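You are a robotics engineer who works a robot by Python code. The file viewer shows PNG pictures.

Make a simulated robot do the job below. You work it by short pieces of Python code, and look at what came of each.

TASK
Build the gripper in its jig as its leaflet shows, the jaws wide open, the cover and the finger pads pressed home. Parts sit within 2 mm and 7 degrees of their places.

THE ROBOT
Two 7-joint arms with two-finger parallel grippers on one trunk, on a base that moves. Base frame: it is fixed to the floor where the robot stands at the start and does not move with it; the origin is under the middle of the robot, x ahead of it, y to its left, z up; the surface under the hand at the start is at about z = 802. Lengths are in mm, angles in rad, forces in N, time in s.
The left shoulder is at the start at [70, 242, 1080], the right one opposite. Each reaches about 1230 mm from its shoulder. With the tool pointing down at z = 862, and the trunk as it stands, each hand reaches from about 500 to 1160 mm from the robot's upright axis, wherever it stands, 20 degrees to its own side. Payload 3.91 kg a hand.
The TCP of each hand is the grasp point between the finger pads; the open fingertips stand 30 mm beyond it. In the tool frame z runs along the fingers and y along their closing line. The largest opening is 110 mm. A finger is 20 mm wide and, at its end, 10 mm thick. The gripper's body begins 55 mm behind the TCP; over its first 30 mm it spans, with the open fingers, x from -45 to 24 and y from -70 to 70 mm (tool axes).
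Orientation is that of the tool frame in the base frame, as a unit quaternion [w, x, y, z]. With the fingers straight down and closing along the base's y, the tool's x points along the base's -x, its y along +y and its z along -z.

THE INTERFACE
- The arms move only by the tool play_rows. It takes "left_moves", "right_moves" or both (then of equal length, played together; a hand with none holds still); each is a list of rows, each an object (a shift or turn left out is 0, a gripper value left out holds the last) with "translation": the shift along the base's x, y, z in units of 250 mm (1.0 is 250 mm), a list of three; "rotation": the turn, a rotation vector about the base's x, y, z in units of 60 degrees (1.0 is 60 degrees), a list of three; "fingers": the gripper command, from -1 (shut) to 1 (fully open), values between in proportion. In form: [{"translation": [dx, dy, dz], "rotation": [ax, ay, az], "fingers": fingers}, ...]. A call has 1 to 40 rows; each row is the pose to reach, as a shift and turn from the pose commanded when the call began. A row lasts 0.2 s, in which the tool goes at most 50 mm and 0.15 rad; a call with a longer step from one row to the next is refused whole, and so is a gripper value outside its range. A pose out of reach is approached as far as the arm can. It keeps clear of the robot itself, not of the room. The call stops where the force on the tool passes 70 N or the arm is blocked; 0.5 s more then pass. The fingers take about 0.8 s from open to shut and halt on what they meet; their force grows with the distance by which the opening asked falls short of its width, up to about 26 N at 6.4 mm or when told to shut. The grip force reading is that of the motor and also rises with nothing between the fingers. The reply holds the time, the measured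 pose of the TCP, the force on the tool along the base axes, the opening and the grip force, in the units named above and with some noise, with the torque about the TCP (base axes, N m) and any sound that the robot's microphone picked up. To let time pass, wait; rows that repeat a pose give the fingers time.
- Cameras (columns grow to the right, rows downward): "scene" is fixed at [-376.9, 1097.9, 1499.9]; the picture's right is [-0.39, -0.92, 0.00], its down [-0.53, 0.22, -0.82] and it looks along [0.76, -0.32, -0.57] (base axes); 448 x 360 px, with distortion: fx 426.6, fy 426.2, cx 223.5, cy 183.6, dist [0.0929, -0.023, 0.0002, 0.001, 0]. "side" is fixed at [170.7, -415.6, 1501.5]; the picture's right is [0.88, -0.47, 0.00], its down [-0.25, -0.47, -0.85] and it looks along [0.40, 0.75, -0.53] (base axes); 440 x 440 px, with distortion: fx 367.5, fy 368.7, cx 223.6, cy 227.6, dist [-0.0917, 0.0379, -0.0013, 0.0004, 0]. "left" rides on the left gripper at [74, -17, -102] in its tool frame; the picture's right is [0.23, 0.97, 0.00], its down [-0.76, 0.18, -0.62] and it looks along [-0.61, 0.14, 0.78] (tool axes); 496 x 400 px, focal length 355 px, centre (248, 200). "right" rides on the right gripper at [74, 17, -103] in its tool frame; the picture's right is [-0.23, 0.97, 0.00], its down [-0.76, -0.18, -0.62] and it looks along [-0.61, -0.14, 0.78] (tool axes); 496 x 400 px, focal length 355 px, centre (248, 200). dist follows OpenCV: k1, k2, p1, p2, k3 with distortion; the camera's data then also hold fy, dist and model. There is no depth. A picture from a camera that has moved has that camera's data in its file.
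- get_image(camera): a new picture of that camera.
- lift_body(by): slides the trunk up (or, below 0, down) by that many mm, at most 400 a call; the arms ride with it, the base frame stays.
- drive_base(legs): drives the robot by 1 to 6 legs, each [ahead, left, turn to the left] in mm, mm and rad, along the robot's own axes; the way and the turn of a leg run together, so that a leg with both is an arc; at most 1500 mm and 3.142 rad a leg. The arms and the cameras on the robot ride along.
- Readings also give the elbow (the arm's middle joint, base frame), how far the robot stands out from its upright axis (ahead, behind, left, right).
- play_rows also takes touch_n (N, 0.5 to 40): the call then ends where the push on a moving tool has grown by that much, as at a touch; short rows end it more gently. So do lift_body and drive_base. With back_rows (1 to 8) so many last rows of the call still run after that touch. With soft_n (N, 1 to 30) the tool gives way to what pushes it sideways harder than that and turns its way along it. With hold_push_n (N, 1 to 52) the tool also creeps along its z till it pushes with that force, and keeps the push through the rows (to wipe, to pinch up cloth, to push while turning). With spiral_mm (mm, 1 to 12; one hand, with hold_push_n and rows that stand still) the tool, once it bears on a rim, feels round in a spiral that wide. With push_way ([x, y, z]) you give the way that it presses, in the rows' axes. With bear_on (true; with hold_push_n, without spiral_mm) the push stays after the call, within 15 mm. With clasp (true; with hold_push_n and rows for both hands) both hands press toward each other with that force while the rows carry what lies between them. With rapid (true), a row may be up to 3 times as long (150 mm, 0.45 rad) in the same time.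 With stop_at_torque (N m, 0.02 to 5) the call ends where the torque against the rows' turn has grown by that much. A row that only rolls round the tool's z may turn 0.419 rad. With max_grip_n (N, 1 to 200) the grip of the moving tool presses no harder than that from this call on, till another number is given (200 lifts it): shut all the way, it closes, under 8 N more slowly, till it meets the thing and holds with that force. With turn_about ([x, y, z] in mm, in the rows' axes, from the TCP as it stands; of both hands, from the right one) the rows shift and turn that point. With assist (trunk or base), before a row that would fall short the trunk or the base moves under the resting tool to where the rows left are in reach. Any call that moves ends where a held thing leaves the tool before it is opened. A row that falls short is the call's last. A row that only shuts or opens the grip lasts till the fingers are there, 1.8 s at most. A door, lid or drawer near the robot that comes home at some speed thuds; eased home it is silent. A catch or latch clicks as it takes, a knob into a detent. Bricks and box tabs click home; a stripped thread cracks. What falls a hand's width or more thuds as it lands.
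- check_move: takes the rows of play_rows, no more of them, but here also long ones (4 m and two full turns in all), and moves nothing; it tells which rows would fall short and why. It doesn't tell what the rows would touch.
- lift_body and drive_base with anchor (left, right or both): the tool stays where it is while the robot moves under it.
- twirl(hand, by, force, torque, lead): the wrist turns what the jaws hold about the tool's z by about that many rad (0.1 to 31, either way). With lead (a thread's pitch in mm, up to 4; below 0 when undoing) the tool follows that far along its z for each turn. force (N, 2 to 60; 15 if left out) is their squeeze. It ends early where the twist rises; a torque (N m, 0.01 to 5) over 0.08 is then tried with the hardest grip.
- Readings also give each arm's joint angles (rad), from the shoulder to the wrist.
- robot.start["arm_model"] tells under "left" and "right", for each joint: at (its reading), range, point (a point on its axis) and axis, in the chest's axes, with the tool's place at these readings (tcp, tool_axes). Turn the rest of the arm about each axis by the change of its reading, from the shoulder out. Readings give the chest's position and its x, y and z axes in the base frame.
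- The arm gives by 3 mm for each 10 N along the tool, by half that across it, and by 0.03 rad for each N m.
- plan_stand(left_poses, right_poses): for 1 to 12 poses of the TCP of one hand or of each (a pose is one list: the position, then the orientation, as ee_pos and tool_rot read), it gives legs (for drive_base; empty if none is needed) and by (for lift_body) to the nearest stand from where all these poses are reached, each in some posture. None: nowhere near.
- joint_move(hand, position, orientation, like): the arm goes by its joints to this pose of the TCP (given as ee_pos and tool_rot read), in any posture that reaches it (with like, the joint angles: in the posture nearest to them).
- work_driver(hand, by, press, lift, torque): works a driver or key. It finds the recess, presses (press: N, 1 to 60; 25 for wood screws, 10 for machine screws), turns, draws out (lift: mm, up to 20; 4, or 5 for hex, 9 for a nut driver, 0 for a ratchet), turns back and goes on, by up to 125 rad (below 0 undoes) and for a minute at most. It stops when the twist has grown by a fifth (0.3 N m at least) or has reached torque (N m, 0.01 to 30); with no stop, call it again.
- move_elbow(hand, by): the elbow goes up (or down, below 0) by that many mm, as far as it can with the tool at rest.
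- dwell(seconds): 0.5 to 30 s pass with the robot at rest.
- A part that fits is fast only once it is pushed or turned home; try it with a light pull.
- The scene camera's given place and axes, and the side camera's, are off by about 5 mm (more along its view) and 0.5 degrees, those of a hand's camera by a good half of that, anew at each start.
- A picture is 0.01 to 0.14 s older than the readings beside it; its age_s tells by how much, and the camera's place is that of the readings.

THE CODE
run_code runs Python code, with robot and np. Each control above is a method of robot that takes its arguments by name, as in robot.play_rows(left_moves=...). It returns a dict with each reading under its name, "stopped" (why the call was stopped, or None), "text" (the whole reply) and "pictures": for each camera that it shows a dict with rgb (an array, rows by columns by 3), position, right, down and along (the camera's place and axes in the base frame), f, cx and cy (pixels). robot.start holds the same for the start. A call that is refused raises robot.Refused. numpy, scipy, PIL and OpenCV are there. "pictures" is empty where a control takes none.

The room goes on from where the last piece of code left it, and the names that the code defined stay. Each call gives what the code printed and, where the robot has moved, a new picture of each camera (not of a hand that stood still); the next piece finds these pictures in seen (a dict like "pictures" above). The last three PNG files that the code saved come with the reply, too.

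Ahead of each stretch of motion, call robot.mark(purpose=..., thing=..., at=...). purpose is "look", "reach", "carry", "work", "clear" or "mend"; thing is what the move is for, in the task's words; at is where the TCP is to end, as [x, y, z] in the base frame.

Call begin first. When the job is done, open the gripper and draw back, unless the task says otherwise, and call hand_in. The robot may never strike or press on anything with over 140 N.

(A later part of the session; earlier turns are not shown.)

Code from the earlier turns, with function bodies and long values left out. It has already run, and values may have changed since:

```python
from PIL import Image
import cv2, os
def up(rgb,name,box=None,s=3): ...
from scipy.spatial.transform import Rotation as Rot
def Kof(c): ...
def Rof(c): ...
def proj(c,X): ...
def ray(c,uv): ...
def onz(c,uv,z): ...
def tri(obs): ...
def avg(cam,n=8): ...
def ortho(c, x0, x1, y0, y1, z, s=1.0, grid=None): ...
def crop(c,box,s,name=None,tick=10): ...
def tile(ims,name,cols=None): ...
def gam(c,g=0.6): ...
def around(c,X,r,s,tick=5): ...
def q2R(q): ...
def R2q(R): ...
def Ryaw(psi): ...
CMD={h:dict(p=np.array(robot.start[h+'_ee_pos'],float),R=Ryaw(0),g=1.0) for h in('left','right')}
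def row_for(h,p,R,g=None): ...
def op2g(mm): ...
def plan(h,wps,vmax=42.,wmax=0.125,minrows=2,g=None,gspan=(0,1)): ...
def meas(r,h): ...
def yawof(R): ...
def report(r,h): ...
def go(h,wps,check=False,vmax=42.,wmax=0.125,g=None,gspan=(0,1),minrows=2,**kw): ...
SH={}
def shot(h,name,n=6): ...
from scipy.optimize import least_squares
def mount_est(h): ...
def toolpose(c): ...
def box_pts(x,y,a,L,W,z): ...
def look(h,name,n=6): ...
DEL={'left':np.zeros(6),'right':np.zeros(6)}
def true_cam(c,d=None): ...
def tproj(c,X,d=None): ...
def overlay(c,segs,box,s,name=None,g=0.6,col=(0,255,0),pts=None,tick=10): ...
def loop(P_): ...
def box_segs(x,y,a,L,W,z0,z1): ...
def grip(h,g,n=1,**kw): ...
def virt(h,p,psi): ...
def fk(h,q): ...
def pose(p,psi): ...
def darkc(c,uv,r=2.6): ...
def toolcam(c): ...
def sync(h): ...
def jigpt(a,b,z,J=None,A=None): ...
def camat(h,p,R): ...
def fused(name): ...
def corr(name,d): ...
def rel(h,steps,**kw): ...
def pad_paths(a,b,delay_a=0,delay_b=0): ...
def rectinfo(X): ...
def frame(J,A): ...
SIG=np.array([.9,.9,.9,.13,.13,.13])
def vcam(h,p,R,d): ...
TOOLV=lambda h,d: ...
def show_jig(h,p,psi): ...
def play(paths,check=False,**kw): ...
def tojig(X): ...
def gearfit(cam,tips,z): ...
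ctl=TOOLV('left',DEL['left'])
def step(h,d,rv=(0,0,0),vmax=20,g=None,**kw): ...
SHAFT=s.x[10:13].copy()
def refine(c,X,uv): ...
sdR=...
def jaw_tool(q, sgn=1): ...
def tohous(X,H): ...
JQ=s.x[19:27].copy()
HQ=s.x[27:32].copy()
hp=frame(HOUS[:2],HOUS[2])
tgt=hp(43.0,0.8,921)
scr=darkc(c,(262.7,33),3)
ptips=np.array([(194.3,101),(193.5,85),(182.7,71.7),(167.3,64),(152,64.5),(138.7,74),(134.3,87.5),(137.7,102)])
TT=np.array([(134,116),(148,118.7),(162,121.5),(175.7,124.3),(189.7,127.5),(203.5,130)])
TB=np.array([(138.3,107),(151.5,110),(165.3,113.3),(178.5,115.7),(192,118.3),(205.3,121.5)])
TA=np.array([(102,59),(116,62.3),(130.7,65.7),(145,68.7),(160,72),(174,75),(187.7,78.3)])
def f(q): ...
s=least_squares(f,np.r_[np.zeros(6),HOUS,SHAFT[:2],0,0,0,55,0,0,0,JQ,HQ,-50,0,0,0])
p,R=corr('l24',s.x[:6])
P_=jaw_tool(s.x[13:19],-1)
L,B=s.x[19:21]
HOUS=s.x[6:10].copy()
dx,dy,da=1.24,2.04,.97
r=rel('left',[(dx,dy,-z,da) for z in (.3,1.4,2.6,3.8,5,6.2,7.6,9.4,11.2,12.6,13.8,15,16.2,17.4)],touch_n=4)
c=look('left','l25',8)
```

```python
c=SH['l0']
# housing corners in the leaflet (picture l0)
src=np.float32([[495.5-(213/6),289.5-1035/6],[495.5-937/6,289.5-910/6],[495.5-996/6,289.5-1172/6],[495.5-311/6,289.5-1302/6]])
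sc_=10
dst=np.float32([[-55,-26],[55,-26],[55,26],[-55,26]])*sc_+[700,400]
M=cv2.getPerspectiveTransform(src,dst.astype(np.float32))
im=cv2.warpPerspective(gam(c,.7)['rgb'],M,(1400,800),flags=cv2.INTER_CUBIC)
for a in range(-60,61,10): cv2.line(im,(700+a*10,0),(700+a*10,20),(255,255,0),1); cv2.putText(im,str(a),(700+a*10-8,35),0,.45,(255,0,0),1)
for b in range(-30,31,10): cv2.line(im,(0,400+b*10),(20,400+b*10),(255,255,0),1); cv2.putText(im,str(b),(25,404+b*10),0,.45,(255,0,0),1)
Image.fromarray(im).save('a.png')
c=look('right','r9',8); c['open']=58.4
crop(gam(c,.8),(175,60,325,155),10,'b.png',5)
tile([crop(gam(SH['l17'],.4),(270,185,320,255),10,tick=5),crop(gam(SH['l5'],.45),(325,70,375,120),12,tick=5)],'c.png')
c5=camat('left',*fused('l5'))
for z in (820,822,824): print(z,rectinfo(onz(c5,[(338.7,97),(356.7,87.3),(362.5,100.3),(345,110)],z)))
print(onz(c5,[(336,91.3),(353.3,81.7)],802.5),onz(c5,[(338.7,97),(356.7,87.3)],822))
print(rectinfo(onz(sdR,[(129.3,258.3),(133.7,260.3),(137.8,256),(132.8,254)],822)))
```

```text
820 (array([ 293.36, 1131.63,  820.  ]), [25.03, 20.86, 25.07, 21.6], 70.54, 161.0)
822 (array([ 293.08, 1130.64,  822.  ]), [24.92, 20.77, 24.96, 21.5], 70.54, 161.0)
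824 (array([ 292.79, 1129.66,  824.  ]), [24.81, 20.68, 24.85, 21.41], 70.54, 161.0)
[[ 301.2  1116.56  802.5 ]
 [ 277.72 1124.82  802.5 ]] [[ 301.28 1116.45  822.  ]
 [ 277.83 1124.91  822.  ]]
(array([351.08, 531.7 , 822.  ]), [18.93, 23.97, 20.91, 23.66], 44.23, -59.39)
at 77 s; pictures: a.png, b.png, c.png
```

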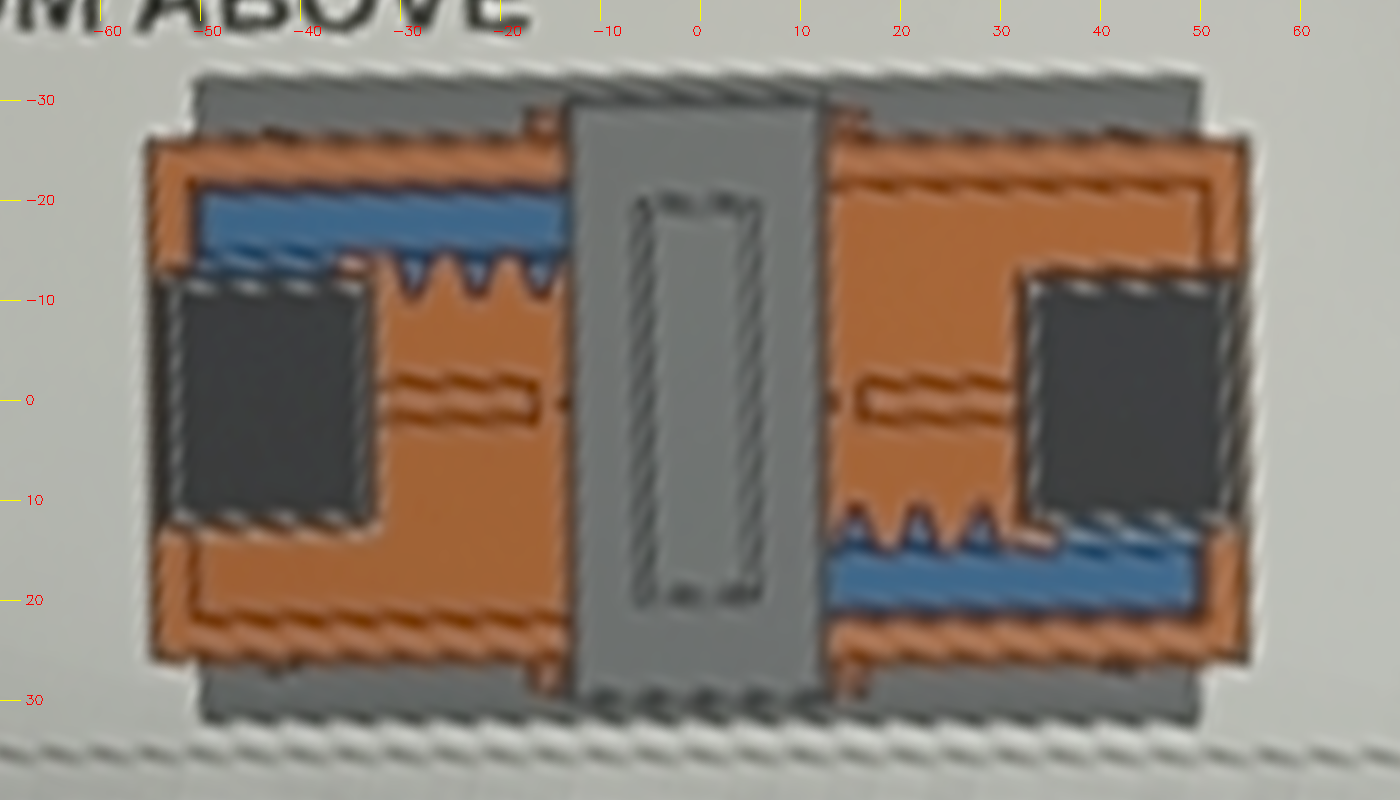

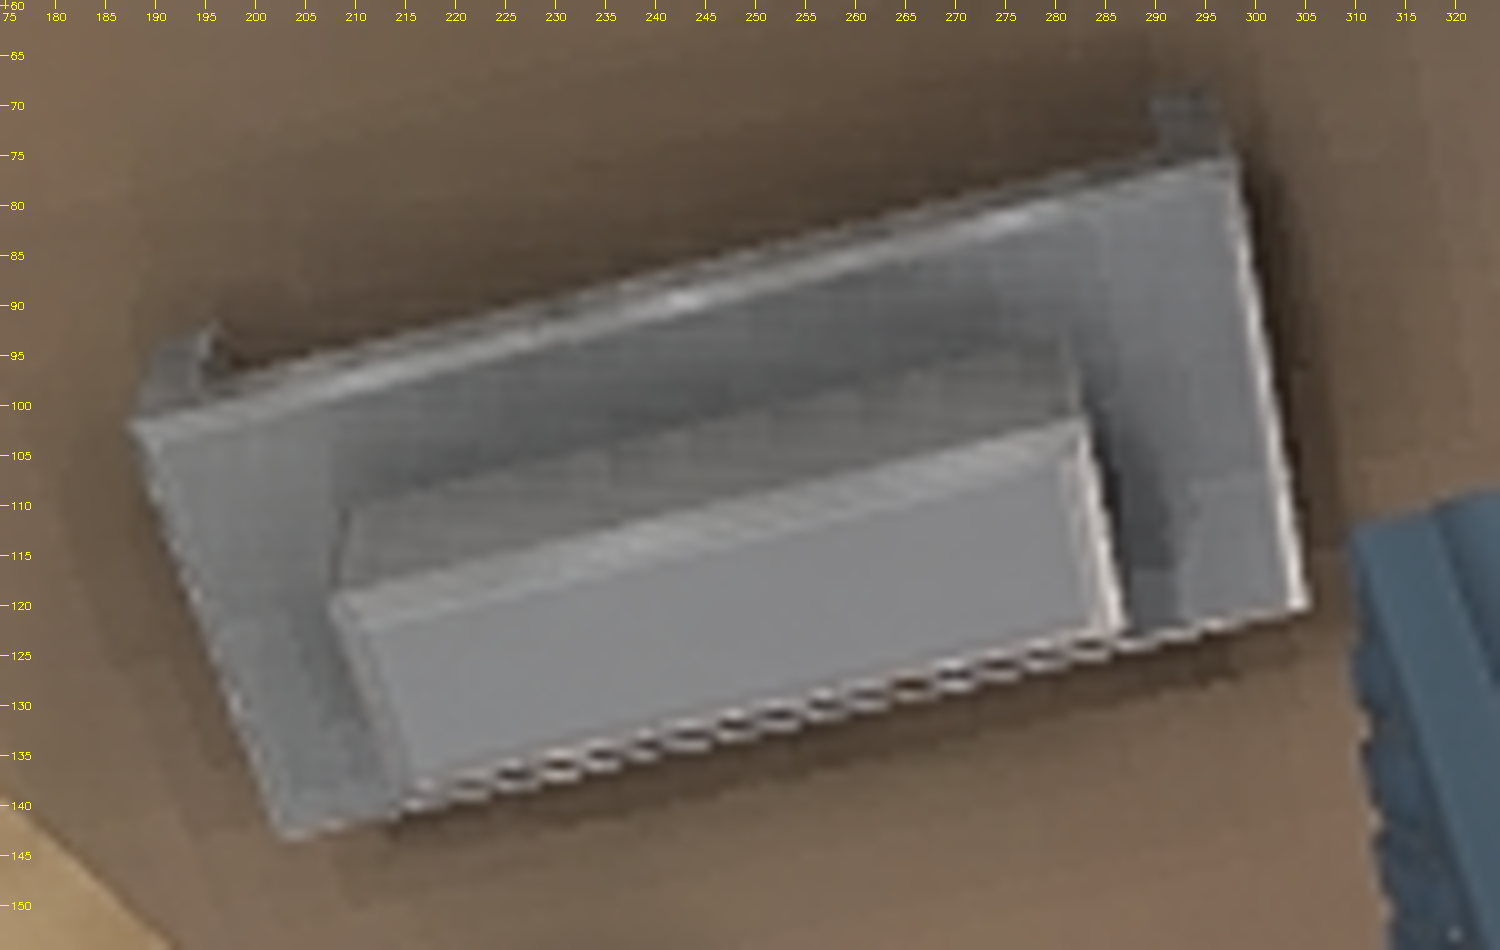

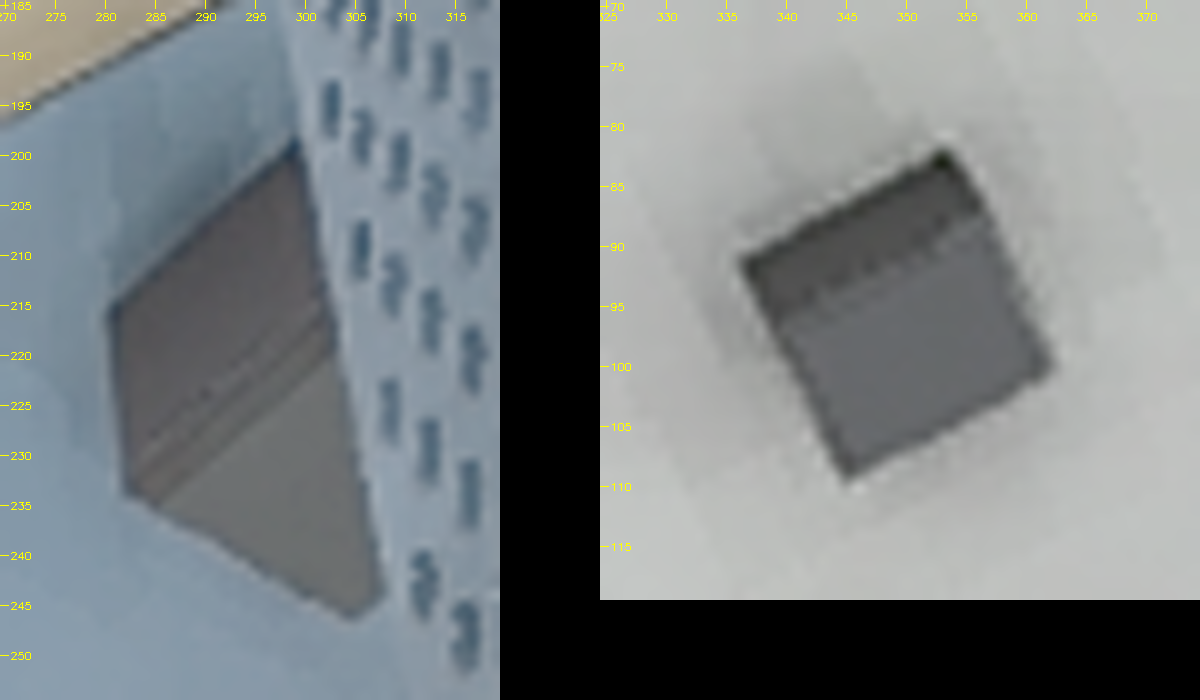

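```python
pr9=(fused('r8')[0]+fused('r9')[0])/2; R9=Rot.from_matrix(np.array([fused('r8')[1],fused('r9')[1]])).mean().as_matrix()
cc=camat('right',pr9,R9); print(pr9,yawof(R9),CMD['right']['p'])
def f(q):
    cp=frame(q[:2],q[2]); Lc,Wc,hp_,Lh,Wh,hh_,Li,z0=q[3:11]
    o=[(-1,-1),(-1,1),(1,1),(1,-1)]
    X=[cp(a*Wc/2,b*Lc/2,z0+hp_) for a,b in o]+[cp(a*Wh/2,b*Lh/2,z0+hh_) for a,b in o]+[cp(a*Wh/2,b*Lh/2,z0+hp_+.5) for a,b in o[:2]]+[cp(-Wc/2,b,z0) for b in(-Lc/2,-Li/2,Li/2,Lc/2)]
    uv=[(187.3,101.7),(298.3,75),(305.5,120.3),(202.7,143.7),(207.3,118.7),(283,101),(287,122.5),(214,139.3),(209.3,110),(280.7,93),(189.7,93.3),(196,91.7),(289.3,69),(295.7,67.7)]
    return np.r_[(proj(cc,X)-uv).ravel()/.5,(z0-802.5)/1,(Li-52.6)/.4,(Lc-60)/.5]
s=least_squares(f,[816,109,-2.5,60,26,12,40,12,22,53,802]); print(s.x,s.fun)
COV=s.x.copy()
c17=camat('left',*fused('l17'))
print(onz(c17,[(280,215.5),(299,198.5)],802.7),onz(c17,[(281.8,233.3),(302.3,215.7),(305,247)],821.5))
X=onz(c17,[(281.8,233.3),(302.3,215.7),(305.5,247.3)],821.5)
for i in (1,2): d=X[i]-X[0]; print(np.linalg.norm(d),np.degrees(np.arctan2(d[1],d[0])))
```

```text
[810.11 108.4  895.77] -2.6619219593388235 [812. 109. 897.]
[817.49 109.3   -1.84  59.95  26.04  11.65  39.66  12.1   23.04  52.71 802.62] [-0.34  0.3  -0.21 -0.15 -0.13  0.59 -0.29 -0.43  0.08  0.14 -0.39  0.4  -0.03  0.42  0.56 -0.71 -0.36 -0.28  0.99 -0.38  0.39  0.22  0.04  0.41 -0.41  0.05
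  0.13 -0.63  0.12  0.27 -0.11]
[[368.08 533.45 802.7 ]
 [352.45 519.87 802.7 ]] [[368.13 533.84 821.5 ]
 [352.27 520.   821.5 ]
 [353.2  550.79 821.5 ]]
21.050983237969955 -138.87639138060115
23.090161043429706 131.38781559354922
at 77 s; pictures: none, as the robot has not moved
```

```python
robot.mark(purpose='clear',thing='jaw',at=[493,277,950])
r=rel('left',[(0,0,-.5,0,-1)]+[(0,0,-.5,0,op2g(28))]*2)
c=look('left','l26',4); c['open']=r['left_opening']
crop(gam(c,.7),(0,0,310,210),5,'b.png',10);
p0=CMD['left']['p'].copy()
pl=plan('left',[(p0+[0,0,36],25),(p0+[-10,22,47],21),((400,440,940),-20),((351,537,895),-49)],vmax=40,g=op2g(42),gspan=(.3,1))
off=CMD['right']['p']-pr9
tr=np.array([817.5,109.3,845.8])+off; ya=-1.84+(-2.5-yawof(R9))
pr=plan('right',[(tr+[-.7,0,25],ya),(tr,ya)],vmax=16,g=op2g(54))
paths=pad_paths(('left',pl),('right',pr),0,len(pl)-len(pr))
robot.mark(purpose='reach',thing='cover',at=[817.5,109.3,845.8])
r=play(paths)
c=look('left','l27',6); c['open']=r['left_opening']
crop(gam(c,.45),(205,55,305,145),12,'c.png',5);
c=look('right','r10',6); c['open']=r['right_opening']
print(toolpose(c)[0],r['left_joint angles'],r['left_elbow'])
crop(gam(c,.8),(140,80,350,210),7,'a.png',10);
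```

```text
left t 77.7 pos [493.3 276.2 907.3] yaw 25.29 tilt [0.04 0.36] F [-0.2, -0.3, -0.7] T [0.02, -0.02, -0.01] open 28.1 grip 0.1 stopped None
   > left joints allow a turn about the tool's z of: [4.712, -1.92]
left t 81.2 pos [350.8 537.2 894.1] yaw -48.93 tilt [ 0.17 -0.46] F [0.0, -0.2, -0.4] T [-0.01, -0.04, 0.02] open 42.0 grip 0.1 stopped None
   > left joints allow a turn about the tool's z of: [2.967, -2.967]
   > right joints allow a turn about the tool's z of: [5.061, -0.873]
right t 81.2 pos [818.  109.5 848.4] yaw -1.83 tilt [-0.11  0.12] F [0.4, 0.0, -0.3] T [-0.01, -0.01, 0.03] open 53.4 grip 0.0 stopped None
   > left joints allow a turn about the tool's z of: [2.967, -2.967]
   > right joints allow a turn about the tool's z of: [5.061, -0.873]
[816.16 109.26 845.75] [0.396, 1.695, -1.257, 2.288, 1.002, -0.866, -0.023] [66.8, 785.5, 1424.7]
at 81 s; pictures: scene, right, left, side, b.png, c.png, a.png
```

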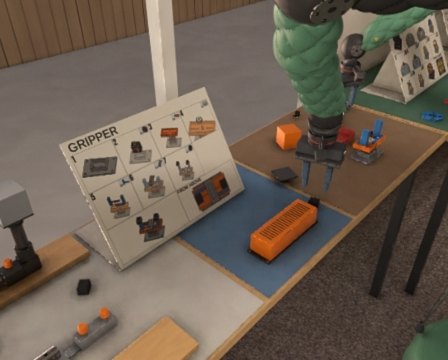

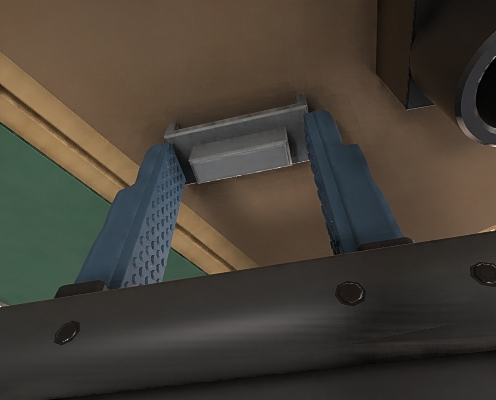

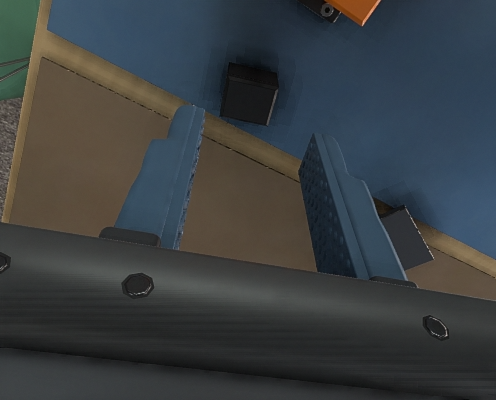

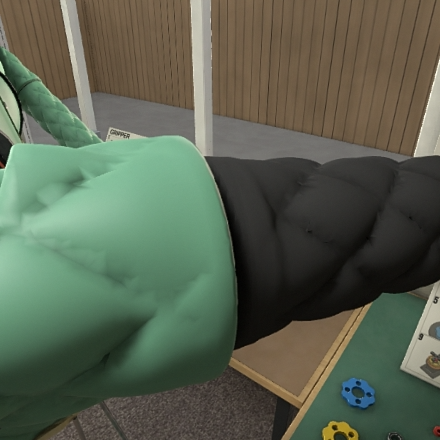

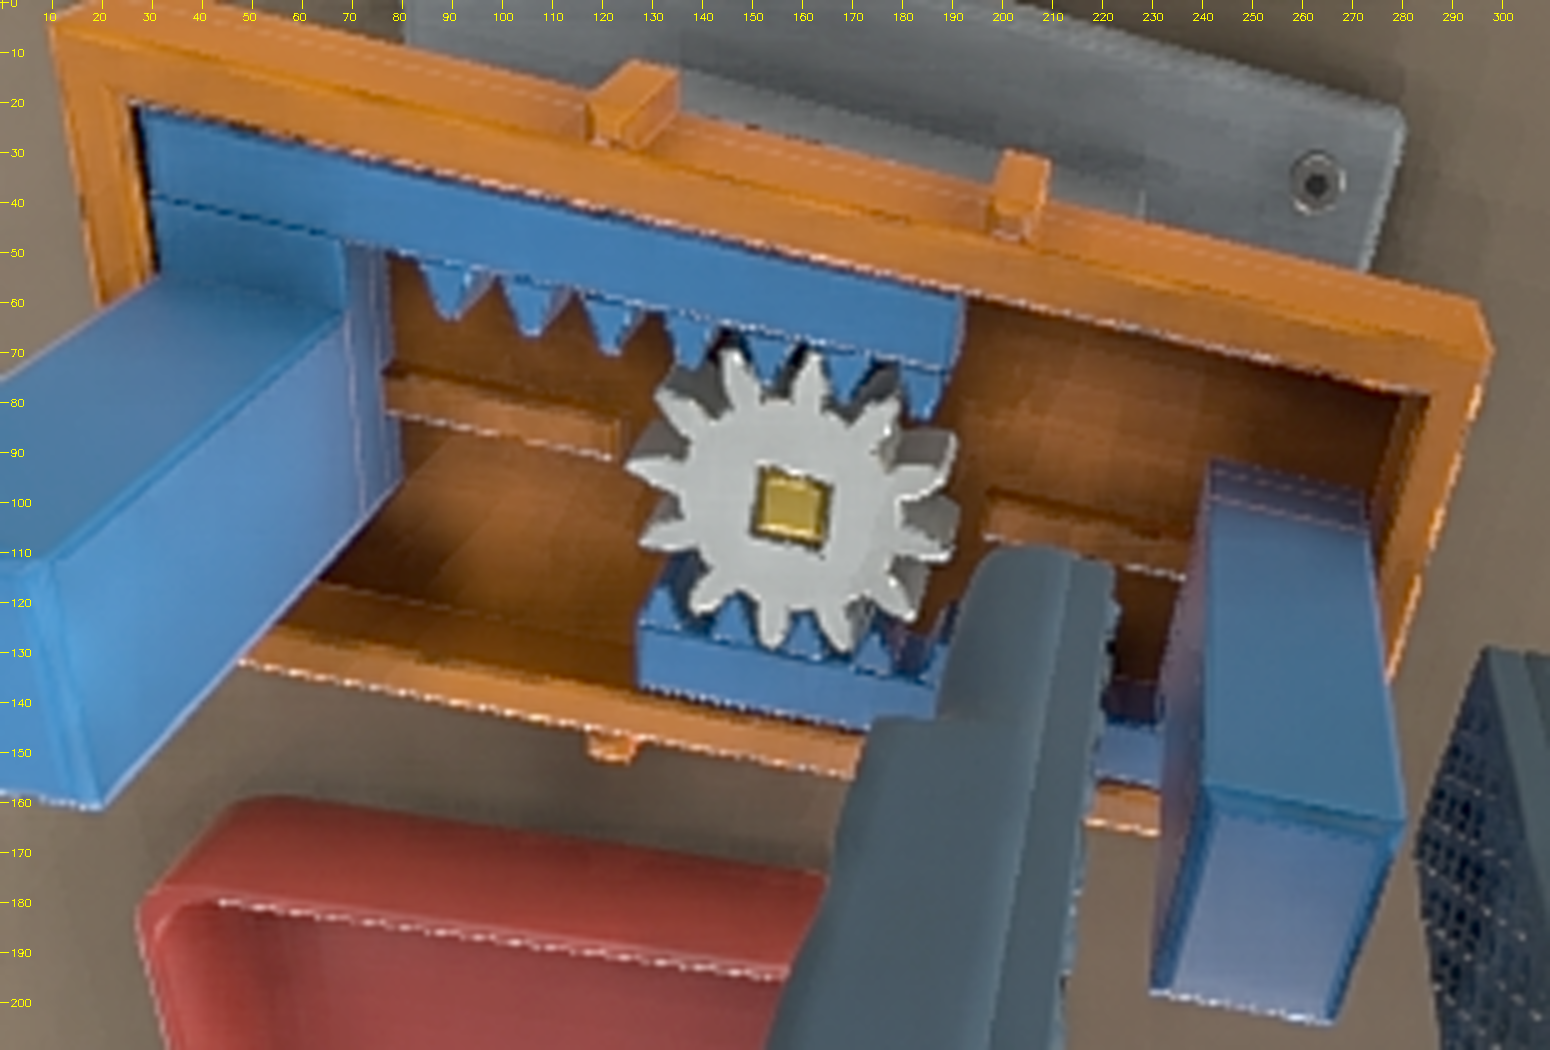

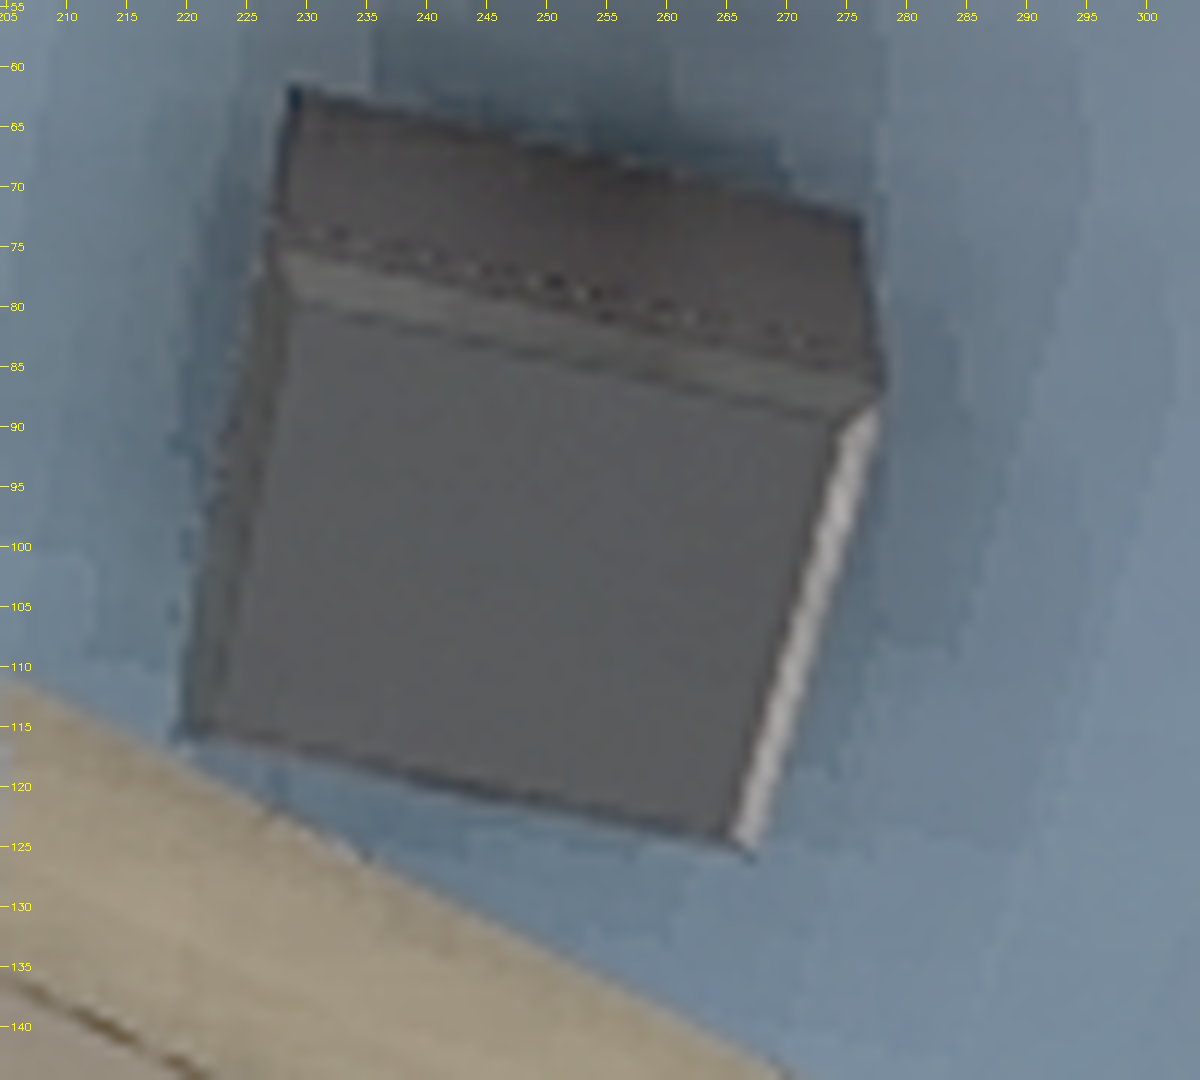

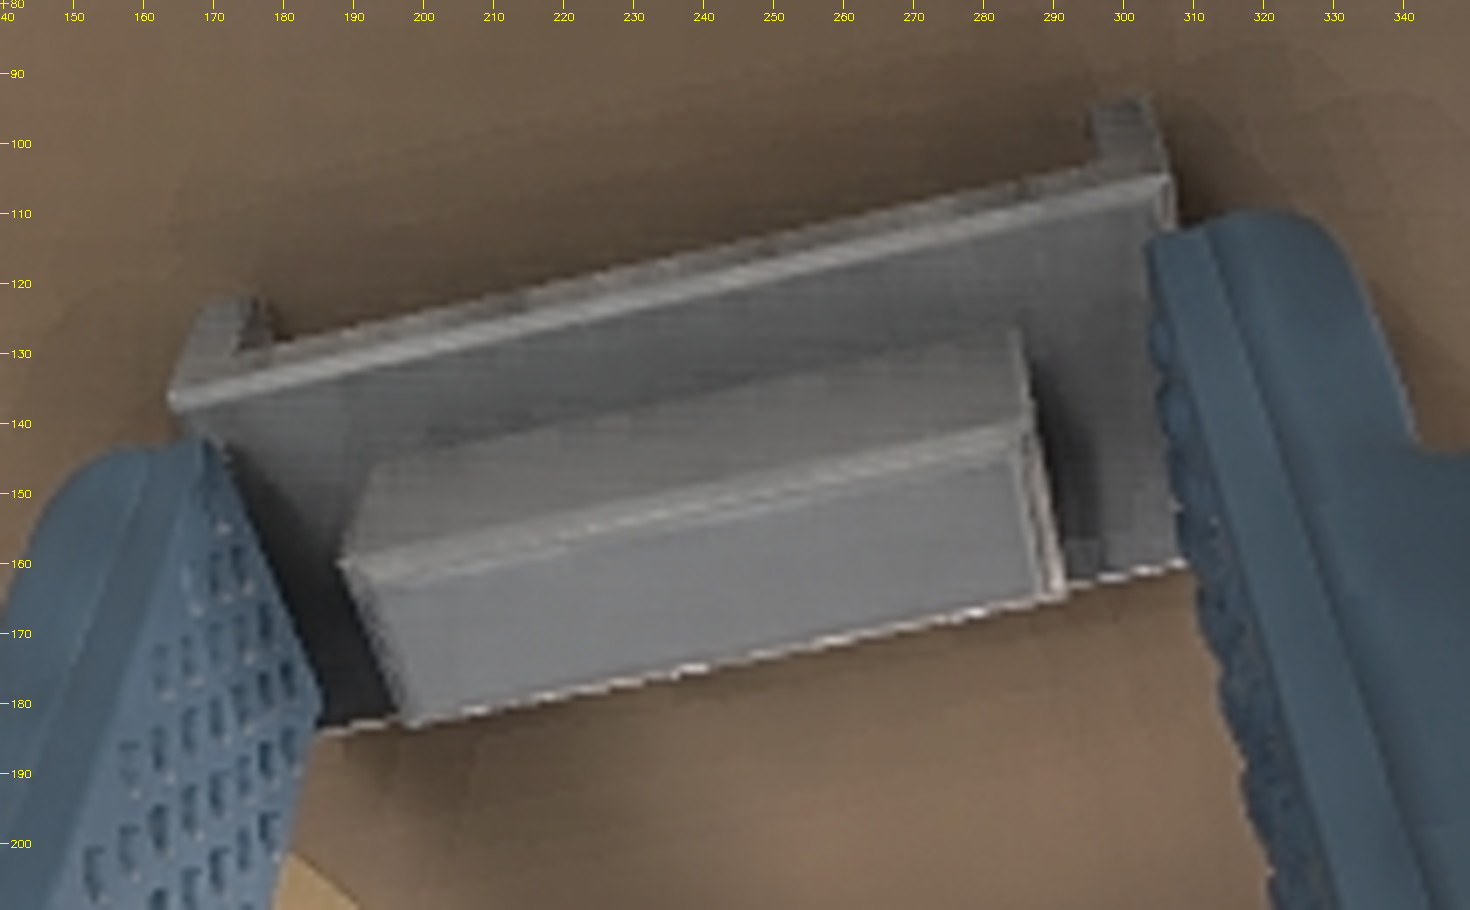

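```python
ctr=TOOLV('right',DEL['right'])
Lc,Wc,hp_,Lh,Wh,hh_,Li=COV[3:10]
def cover_tool(q):
    Rj=Rot.from_rotvec(np.radians(q[3:6])).as_matrix()
    return lambda a,b,z: q[:3]+Rj@np.array([-a,b,-z])
def f(q):
    cp=cover_tool(q); o=[(-1,-1),(-1,1),(1,1),(1,-1)]
    X=[cp(a*Wc/2,b*Lc/2,hp_) for a,b in o[:2]]+[cp(a*Wh/2,b*Lh/2,hh_) for a,b in o]+[cp(a*Wh/2,b*Lh/2,hp_+.5) for a,b in o[:2]]+[cp(-Wc/2,b,0) for b in(-Lc/2,-Li/2,Li/2,Lc/2)]
    uv=[(163.3,136.3),(307,104),(187.7,159.3),(287,139),(292,165),(197,183.7),(193,146),(285,126.3),(168.5,123.5),(176.5,121.7),(294.5,94.7),(303.5,92.7)]
    return np.r_[(proj(ctr,X)-uv).ravel()/.6,q[3:5]/.2]
s=least_squares(f,[0,0,44,0,0,0]); print(s.x,s.fun)
cc=camat('left',*fused('l27'))
def padfit(cc,top,bot,x0,ib=(0,1)):
    def f(q):
        pf=frame(q[:2],q[2]); A,B_,H,z0=q[3:7]; o=[(-1,-1),(-1,1),(1,1),(1,-1)]
        return np.r_[(proj(cc,[pf(a*A/2,b*B_/2,z0+H) for a,b in o])-top).ravel()/.4,(proj(cc,[pf(o[i][0]*A/2,o[i][1]*B_/2,z0) for i in ib])-bot).ravel()/.4,(z0-802.7)/.8]
    s=least_squares(f,np.r_[x0,22,22,19,802.7]); print(s.x,s.fun); return s.x
PAD1=padfit(cc,[(226.5,74.7),(278.3,86),(267.5,126),(219.3,116)],[(228.5,61.3),(276.3,72.3)],[352,536,-49])
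print(fused('l27')[0],CMD['left']['p'])
```

```text
[-0.9  -0.04 43.7  -0.06 -0.07 -0.41] [ 0.11 -0.49  0.12  0.25  1.26  0.58 -0.2   0.11 -0.19  0.19  1.82 -0.04 -1.87 -0.04 -0.65 -0.39 -0.28 -0.2  -0.72 -0.12  0.58 -0.   -0.07  0.08 -0.3  -0.35]
[350.4  533.88 -47.88  22.02  25.85  19.52 802.7 ] [ 0.08  0.    0.34  0.09 -0.26 -0.34 -0.47  0.18  0.25  0.46  0.02 -0.4  -0.  ]
[351.17 537.05 893.48] [351. 537. 895.]
at 81 s; pictures: none, as the robot has not moved
```

```python
r=rel('right',[(0,0,-.8,0,op2g(48)),(0,0,-.8,0,-1)])
assert 37<r['right_opening']<42
c=look('right','r11',4); c['open']=r['right_opening']
psi=HOUS[2]-180
tr=np.r_[HOUS[:2],908.5]-Ryaw(psi)@[-.9,0,0]
pr=plan('right',[((812,111,890),-4),((660,172,958),-35),(tr+[14,-4,54],psi+2),(tr+[0,0,30],psi),(tr,psi)],vmax=38)
tl=np.r_[PAD1[:2],837.]+CMD['left']['p']-fused('l27')[0]
pl=plan('left',[(tl+[0,0.5,25],-47.9),(tl,-47.9)],vmax=18,g=op2g(40))
paths=pad_paths(('left',pl),('right',pr),0,0)
robot.mark(purpose='carry',thing='cover',at=[510.3,237.3,894])
r=play(paths)
c=look('left','l28',6); c['open']=r['left_opening']
crop(gam(c,.45),(195,85,325,185),10,'c.png',5);
c=look('right','r12',8); c['open']=r['right_opening']
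print(toolpose(c)[0],r['right_joint angles'],r['right_elbow'])
crop(gam(c,.8),(110,0,360,260),6,'a.png',10);
```

```text
right t 82.7 pos [817.7 108.7 846.6] yaw -1.95 tilt [0.23 0.11] F [0.4, -0.1, 0.2] T [0.03, 0.0, 0.01] open 38.6 grip 26.3 stopped None
   > right joints allow a turn about the tool's z of: [5.061, -0.873]
left t 85.9 pos [351.7 533.2 838.2] yaw -47.80 tilt [ 0.07 -0.41] F [0.2, -0.2, -0.5] T [-0.03, 0.01, -0.01] open 40.0 grip 0.1 stopped None
   > left joints allow a turn about the tool's z of: [2.967, -2.967]
   > right joints allow a turn about the tool's z of: [3.142, -2.793]
right t 85.9 pos [507.  236.3 908.8] yaw -64.58 tilt [-0.09 -0.35] F [0.2, 0.3, -0.5] T [0.0, 0.02, -0.02] open 38.6 grip 25.9 stopped None
   > left joints allow a turn about the tool's z of: [2.967, -2.967]
   > right joints allow a turn about the tool's z of: [3.142, -2.793]
[506.66 238.51 907.78] [1.648, -0.11, -2.208, 1.815, -1.667, 0.927, -0.08] [605.6, -156.0, 1408.0]
at 86 s; pictures: scene, right, left, side, c.png, a.png
```

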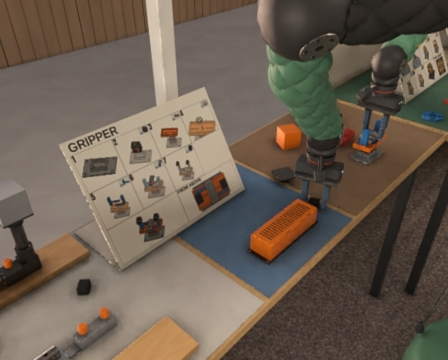

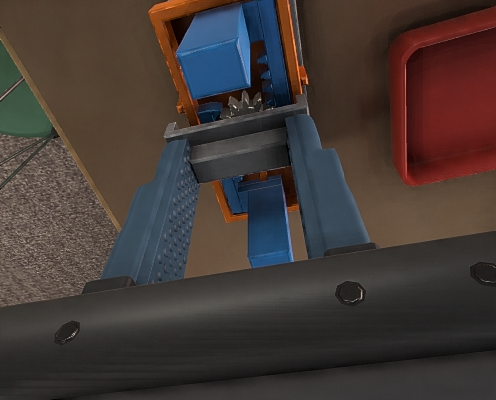

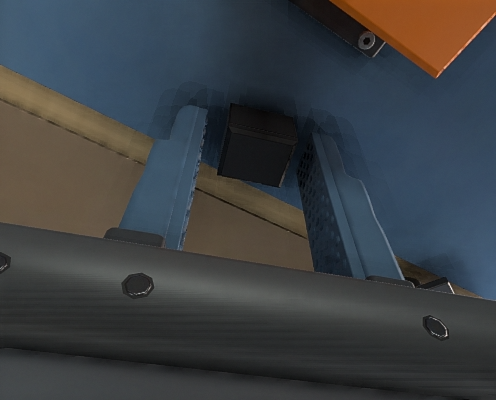

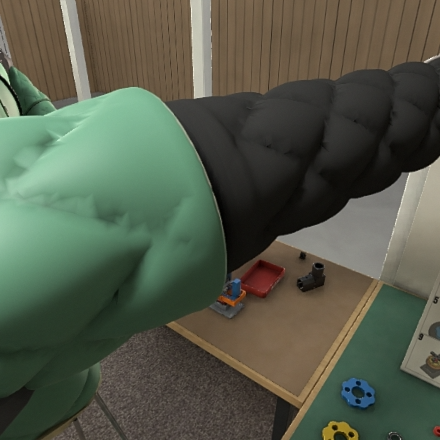

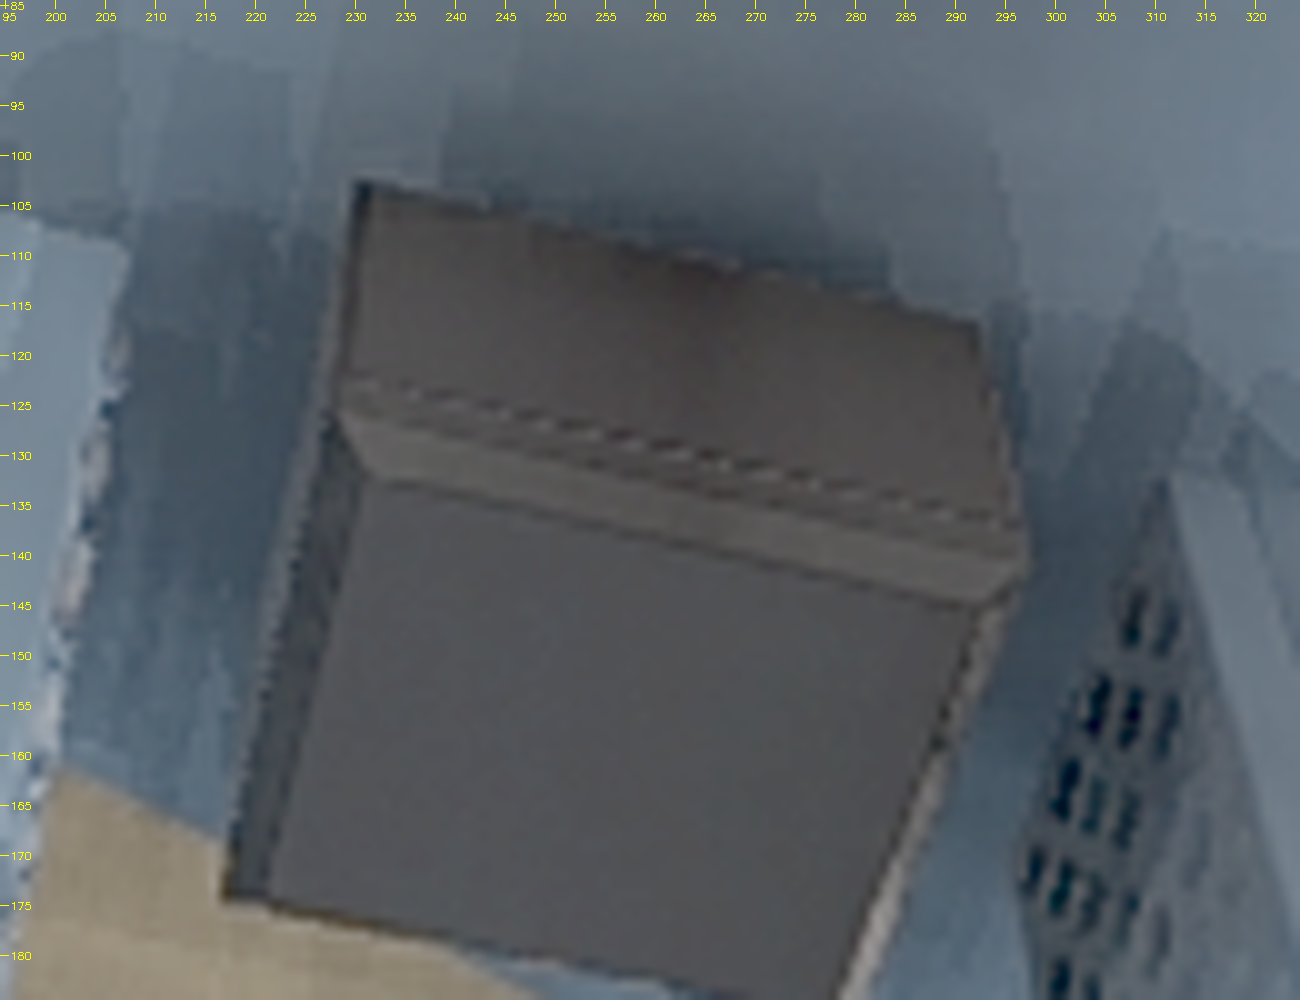

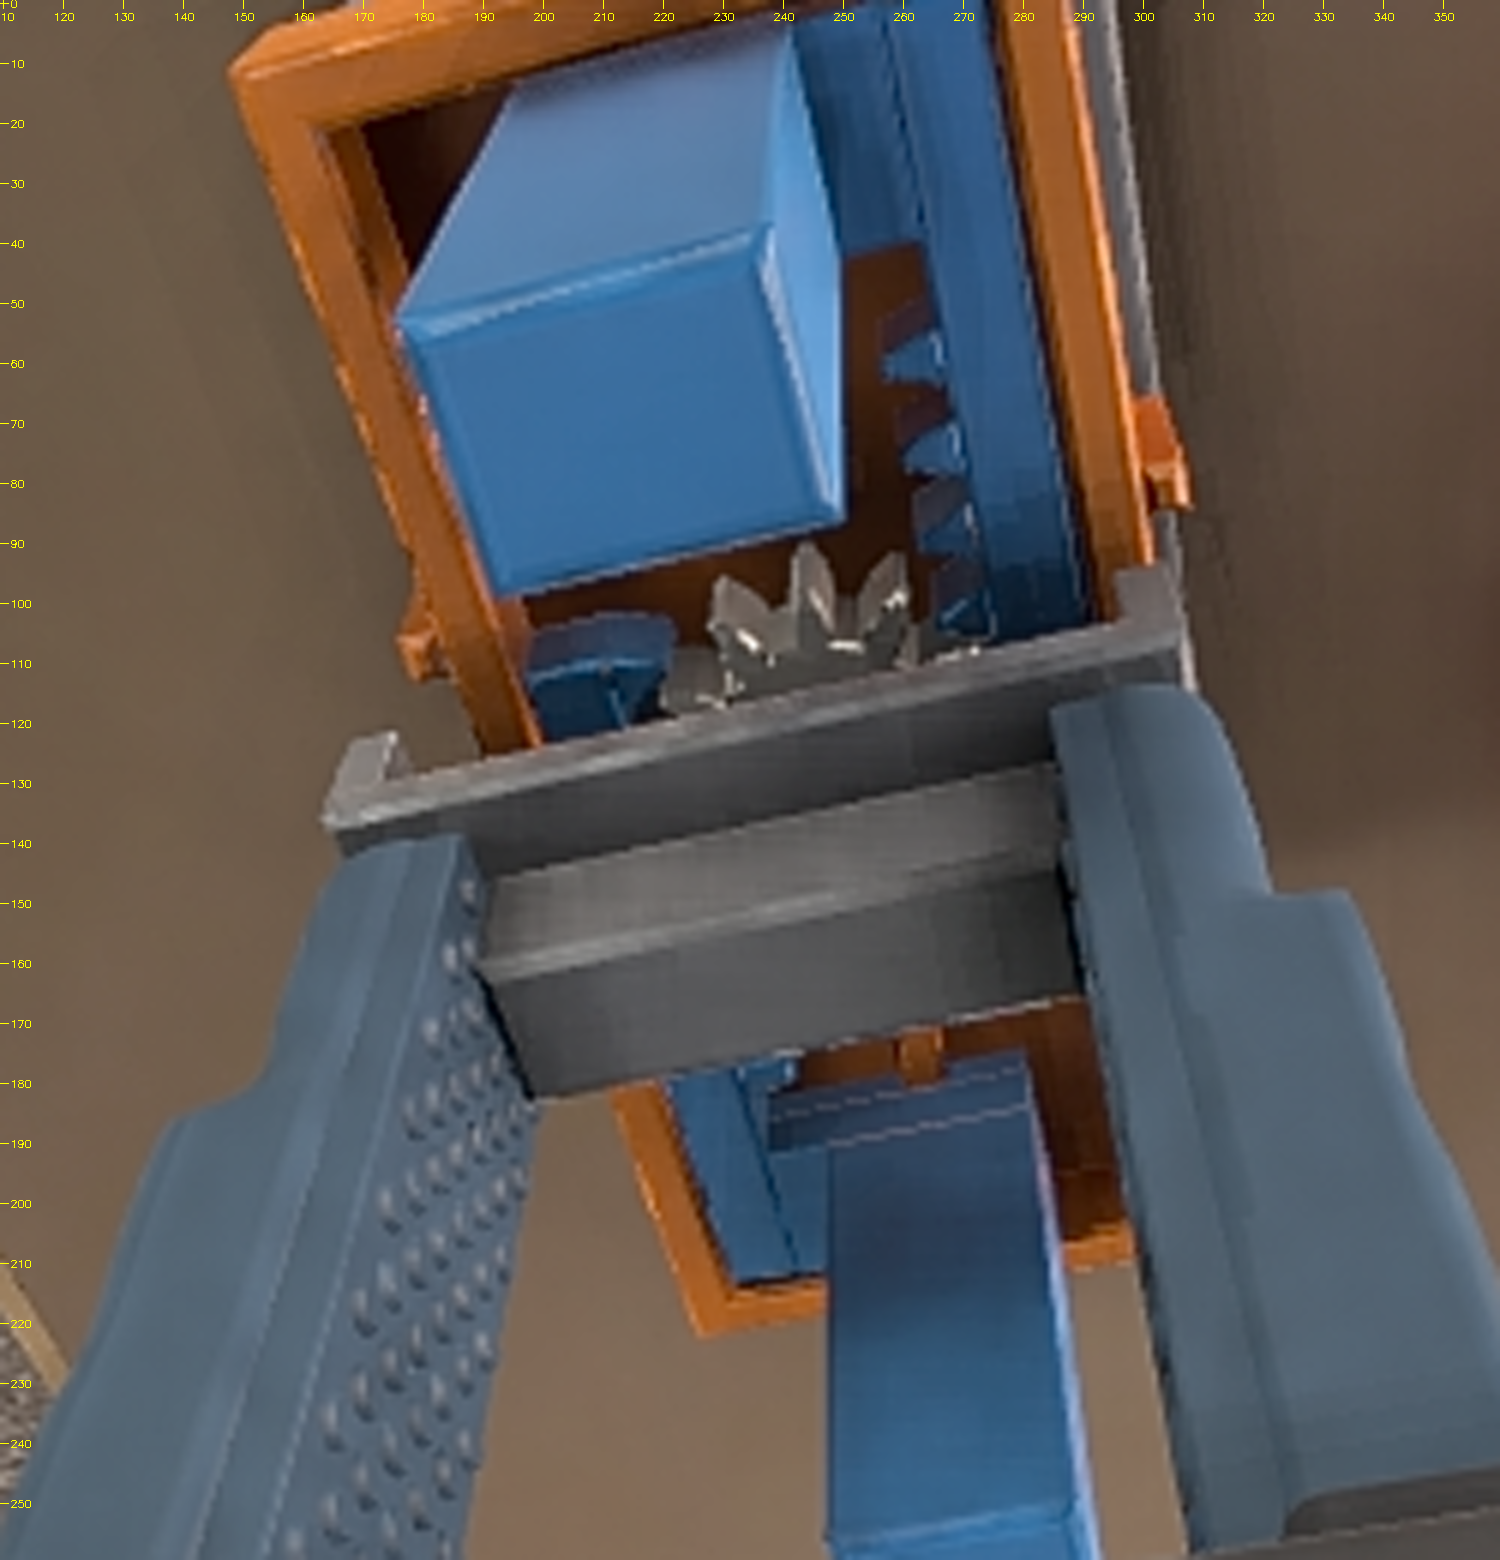

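```python
c=SH['r12']
tile([crop(gam(c,.7),(158,90,208,140),14,tick=5),crop(gam(c,.7),(275,60,325,110),14,tick=5)],'a.png')
def f(q):
    d=q[:6]; H=q[6:8]; ha=q[8]; zr=q[9]; cp=cover_tool(q[10:16]); o=[(-1,-1),(-1,1),(1,1),(1,-1)]
    cc=camat('right',*corr('r12',d)); hp=frame(H,ha); HH=q[6:10]
    X=[cp(a*Wc/2,b*Lc/2,hp_) for a,b in o[:2]]+[cp(-Wh/2,-Lh/2,hh_),cp(Wh/2,-Lh/2,hh_)]+[cp(-Wc/2,b,0) for b in(-Lc/2,-Li/2,Li/2,Lc/2)]
    uv=[(163.3,136.7),(306.5,104.5),(188.3,160.3),(197.7,183.3),(168,123),(176,121),(295,94.7),(304,92.7)]
    res=[(proj(ctr,X)-uv).ravel()/.6,q[13:15]/.3,[(q[12]-43)/.6,q[11]/.2],
      (proj(cc,[hp(54.95,26,zr-.7),hp(-54.95,26,zr-.7),hp(50.35,21.35,zr-.7),hp(-50.35,21.35,zr-.7)])-[(147.3,11.3),(226.5,222.3),(163,21.5),(231,215.5)]).ravel()/.6,
      (tohous(onz(cc,[(287.3,5),(299.7,80)],zr-.7),HH)[:,1]+26)/.25,(tohous(onz(cc,[(165,60),(189.5,124)],zr-.7),HH)[:,1]-26)/.25,
      (tohous(onz(cc,[(301.5,85),(308.3,84.3),(178.5,113),(184.5,111.5)],zr-.5),HH)[:,0]-13.3)/.4,
      d/SIG,(HH-HOUS)/[.7,.7,.5,.7]]
    return np.concatenate(res)
s=least_squares(f,np.r_[np.zeros(6),HOUS,-.9,0,43,0,0,0]); print(s.x); print(s.fun)
p,R=corr('r12',s.x[:6]); cp=cover_tool(s.x[10:16]); print(p,yawof(R))
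print(tohous([p+R@cp(a,b,0) for a,b in((0,0),(0,-30),(0,30))],s.x[6:10]))
```

```text
[  0.38  -0.84   0.16   0.04   0.02  -0.02 510.07 237.83 115.8  860.31  -0.72  -0.03  43.35  -0.13   0.1   -0.34]
[-0.38 -1.13  1.2  -0.31 -0.15 -0.79  0.27  0.93  0.13  0.47 -0.29  0.9  -0.05  0.05 -0.65  0.14 -0.43  0.35  0.59 -0.14 -0.57  0.2  -1.04 -0.19  0.26 -0.33
  1.18 -1.22  1.1  -0.65  0.23 -0.69  0.64 -0.28  0.81  0.95  0.42 -0.93  0.18  0.27  0.13 -0.12 -0.33  0.73  0.43 -0.14]
[507.21 236.56 908.45] -64.59518760770635
[[ -0.81   3.32   4.8 ]
 [ -0.78  33.32   4.84]
 [ -0.84 -26.68   4.76]]
at 86 s; pictures: a.png
```

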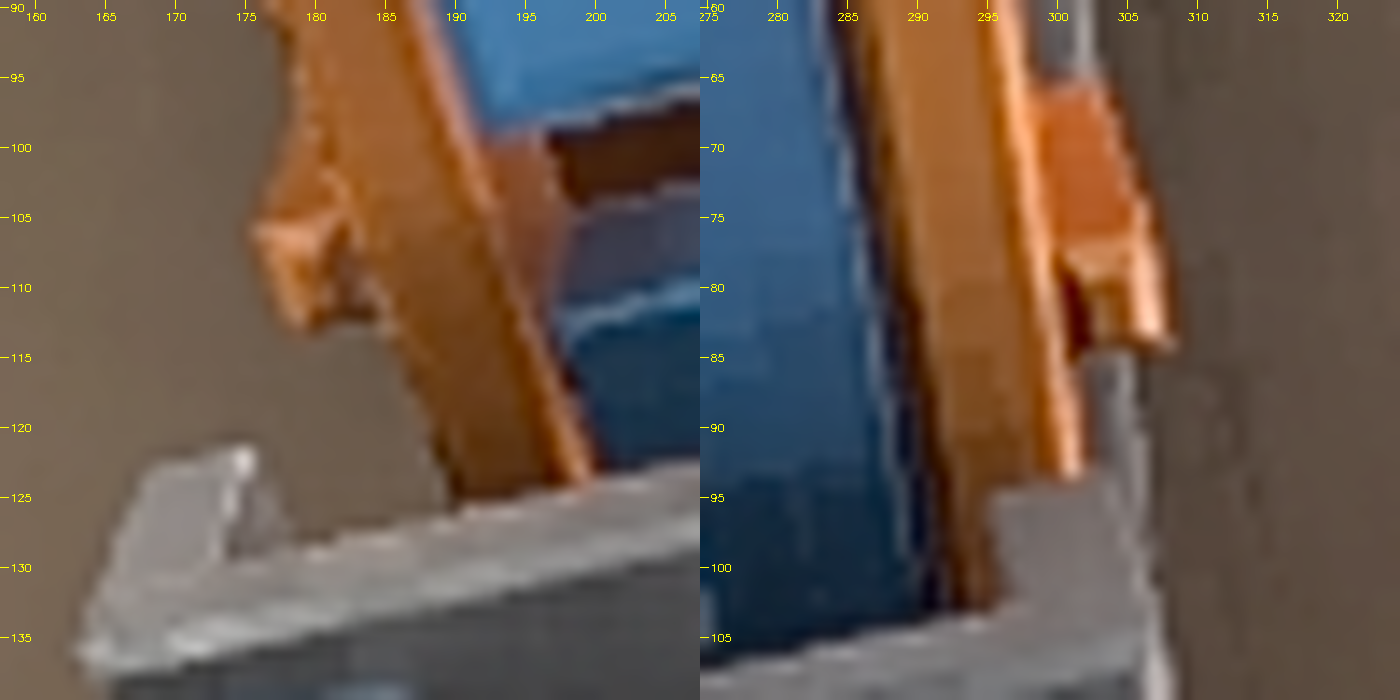

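```python
HOUS=s.x[6:10].copy()
dx,dy,da=2.62,2.16,0.05
r=rel('right',[(dx*.8,dy*.8,-.5,da)]+[(dx,dy,-z,da) for z in (1.5,2.7,3.9,5.1,6.3,7.5,9,10.5,12,13.2,14.4,15.6,16.8,18)],touch_n=5)
c=look('right','r13',8); c['open']=r['right_opening']
print(toolpose(c)[0])
crop(gam(c,.8),(110,0,360,260),6,'a.png',10);
```

```text
right t 89.1 pos [511.3 240.9 895.7] yaw -64.68 tilt [-0.25 -0.39] F [-0.9, -1.0, 1.6] T [0.03, 0.04, 0.0] open 38.6 grip 25.8 stopped stopped in row 14 (right hand): the force on the tool changed by as much as was asked; the commanded pose now lies on the row's line, as far along as the tool got
   > right joints allow a turn about the tool's z of: [3.142, -2.793]
   > heard: snap
   > stopped in row 14 (right hand): the force on the tool changed by as much as was asked; the commanded pose now lies on the row's line, as far along as the tool got
[510.24 240.08 895.59]
at 89 s; pictures: scene, right, side, a.png
```

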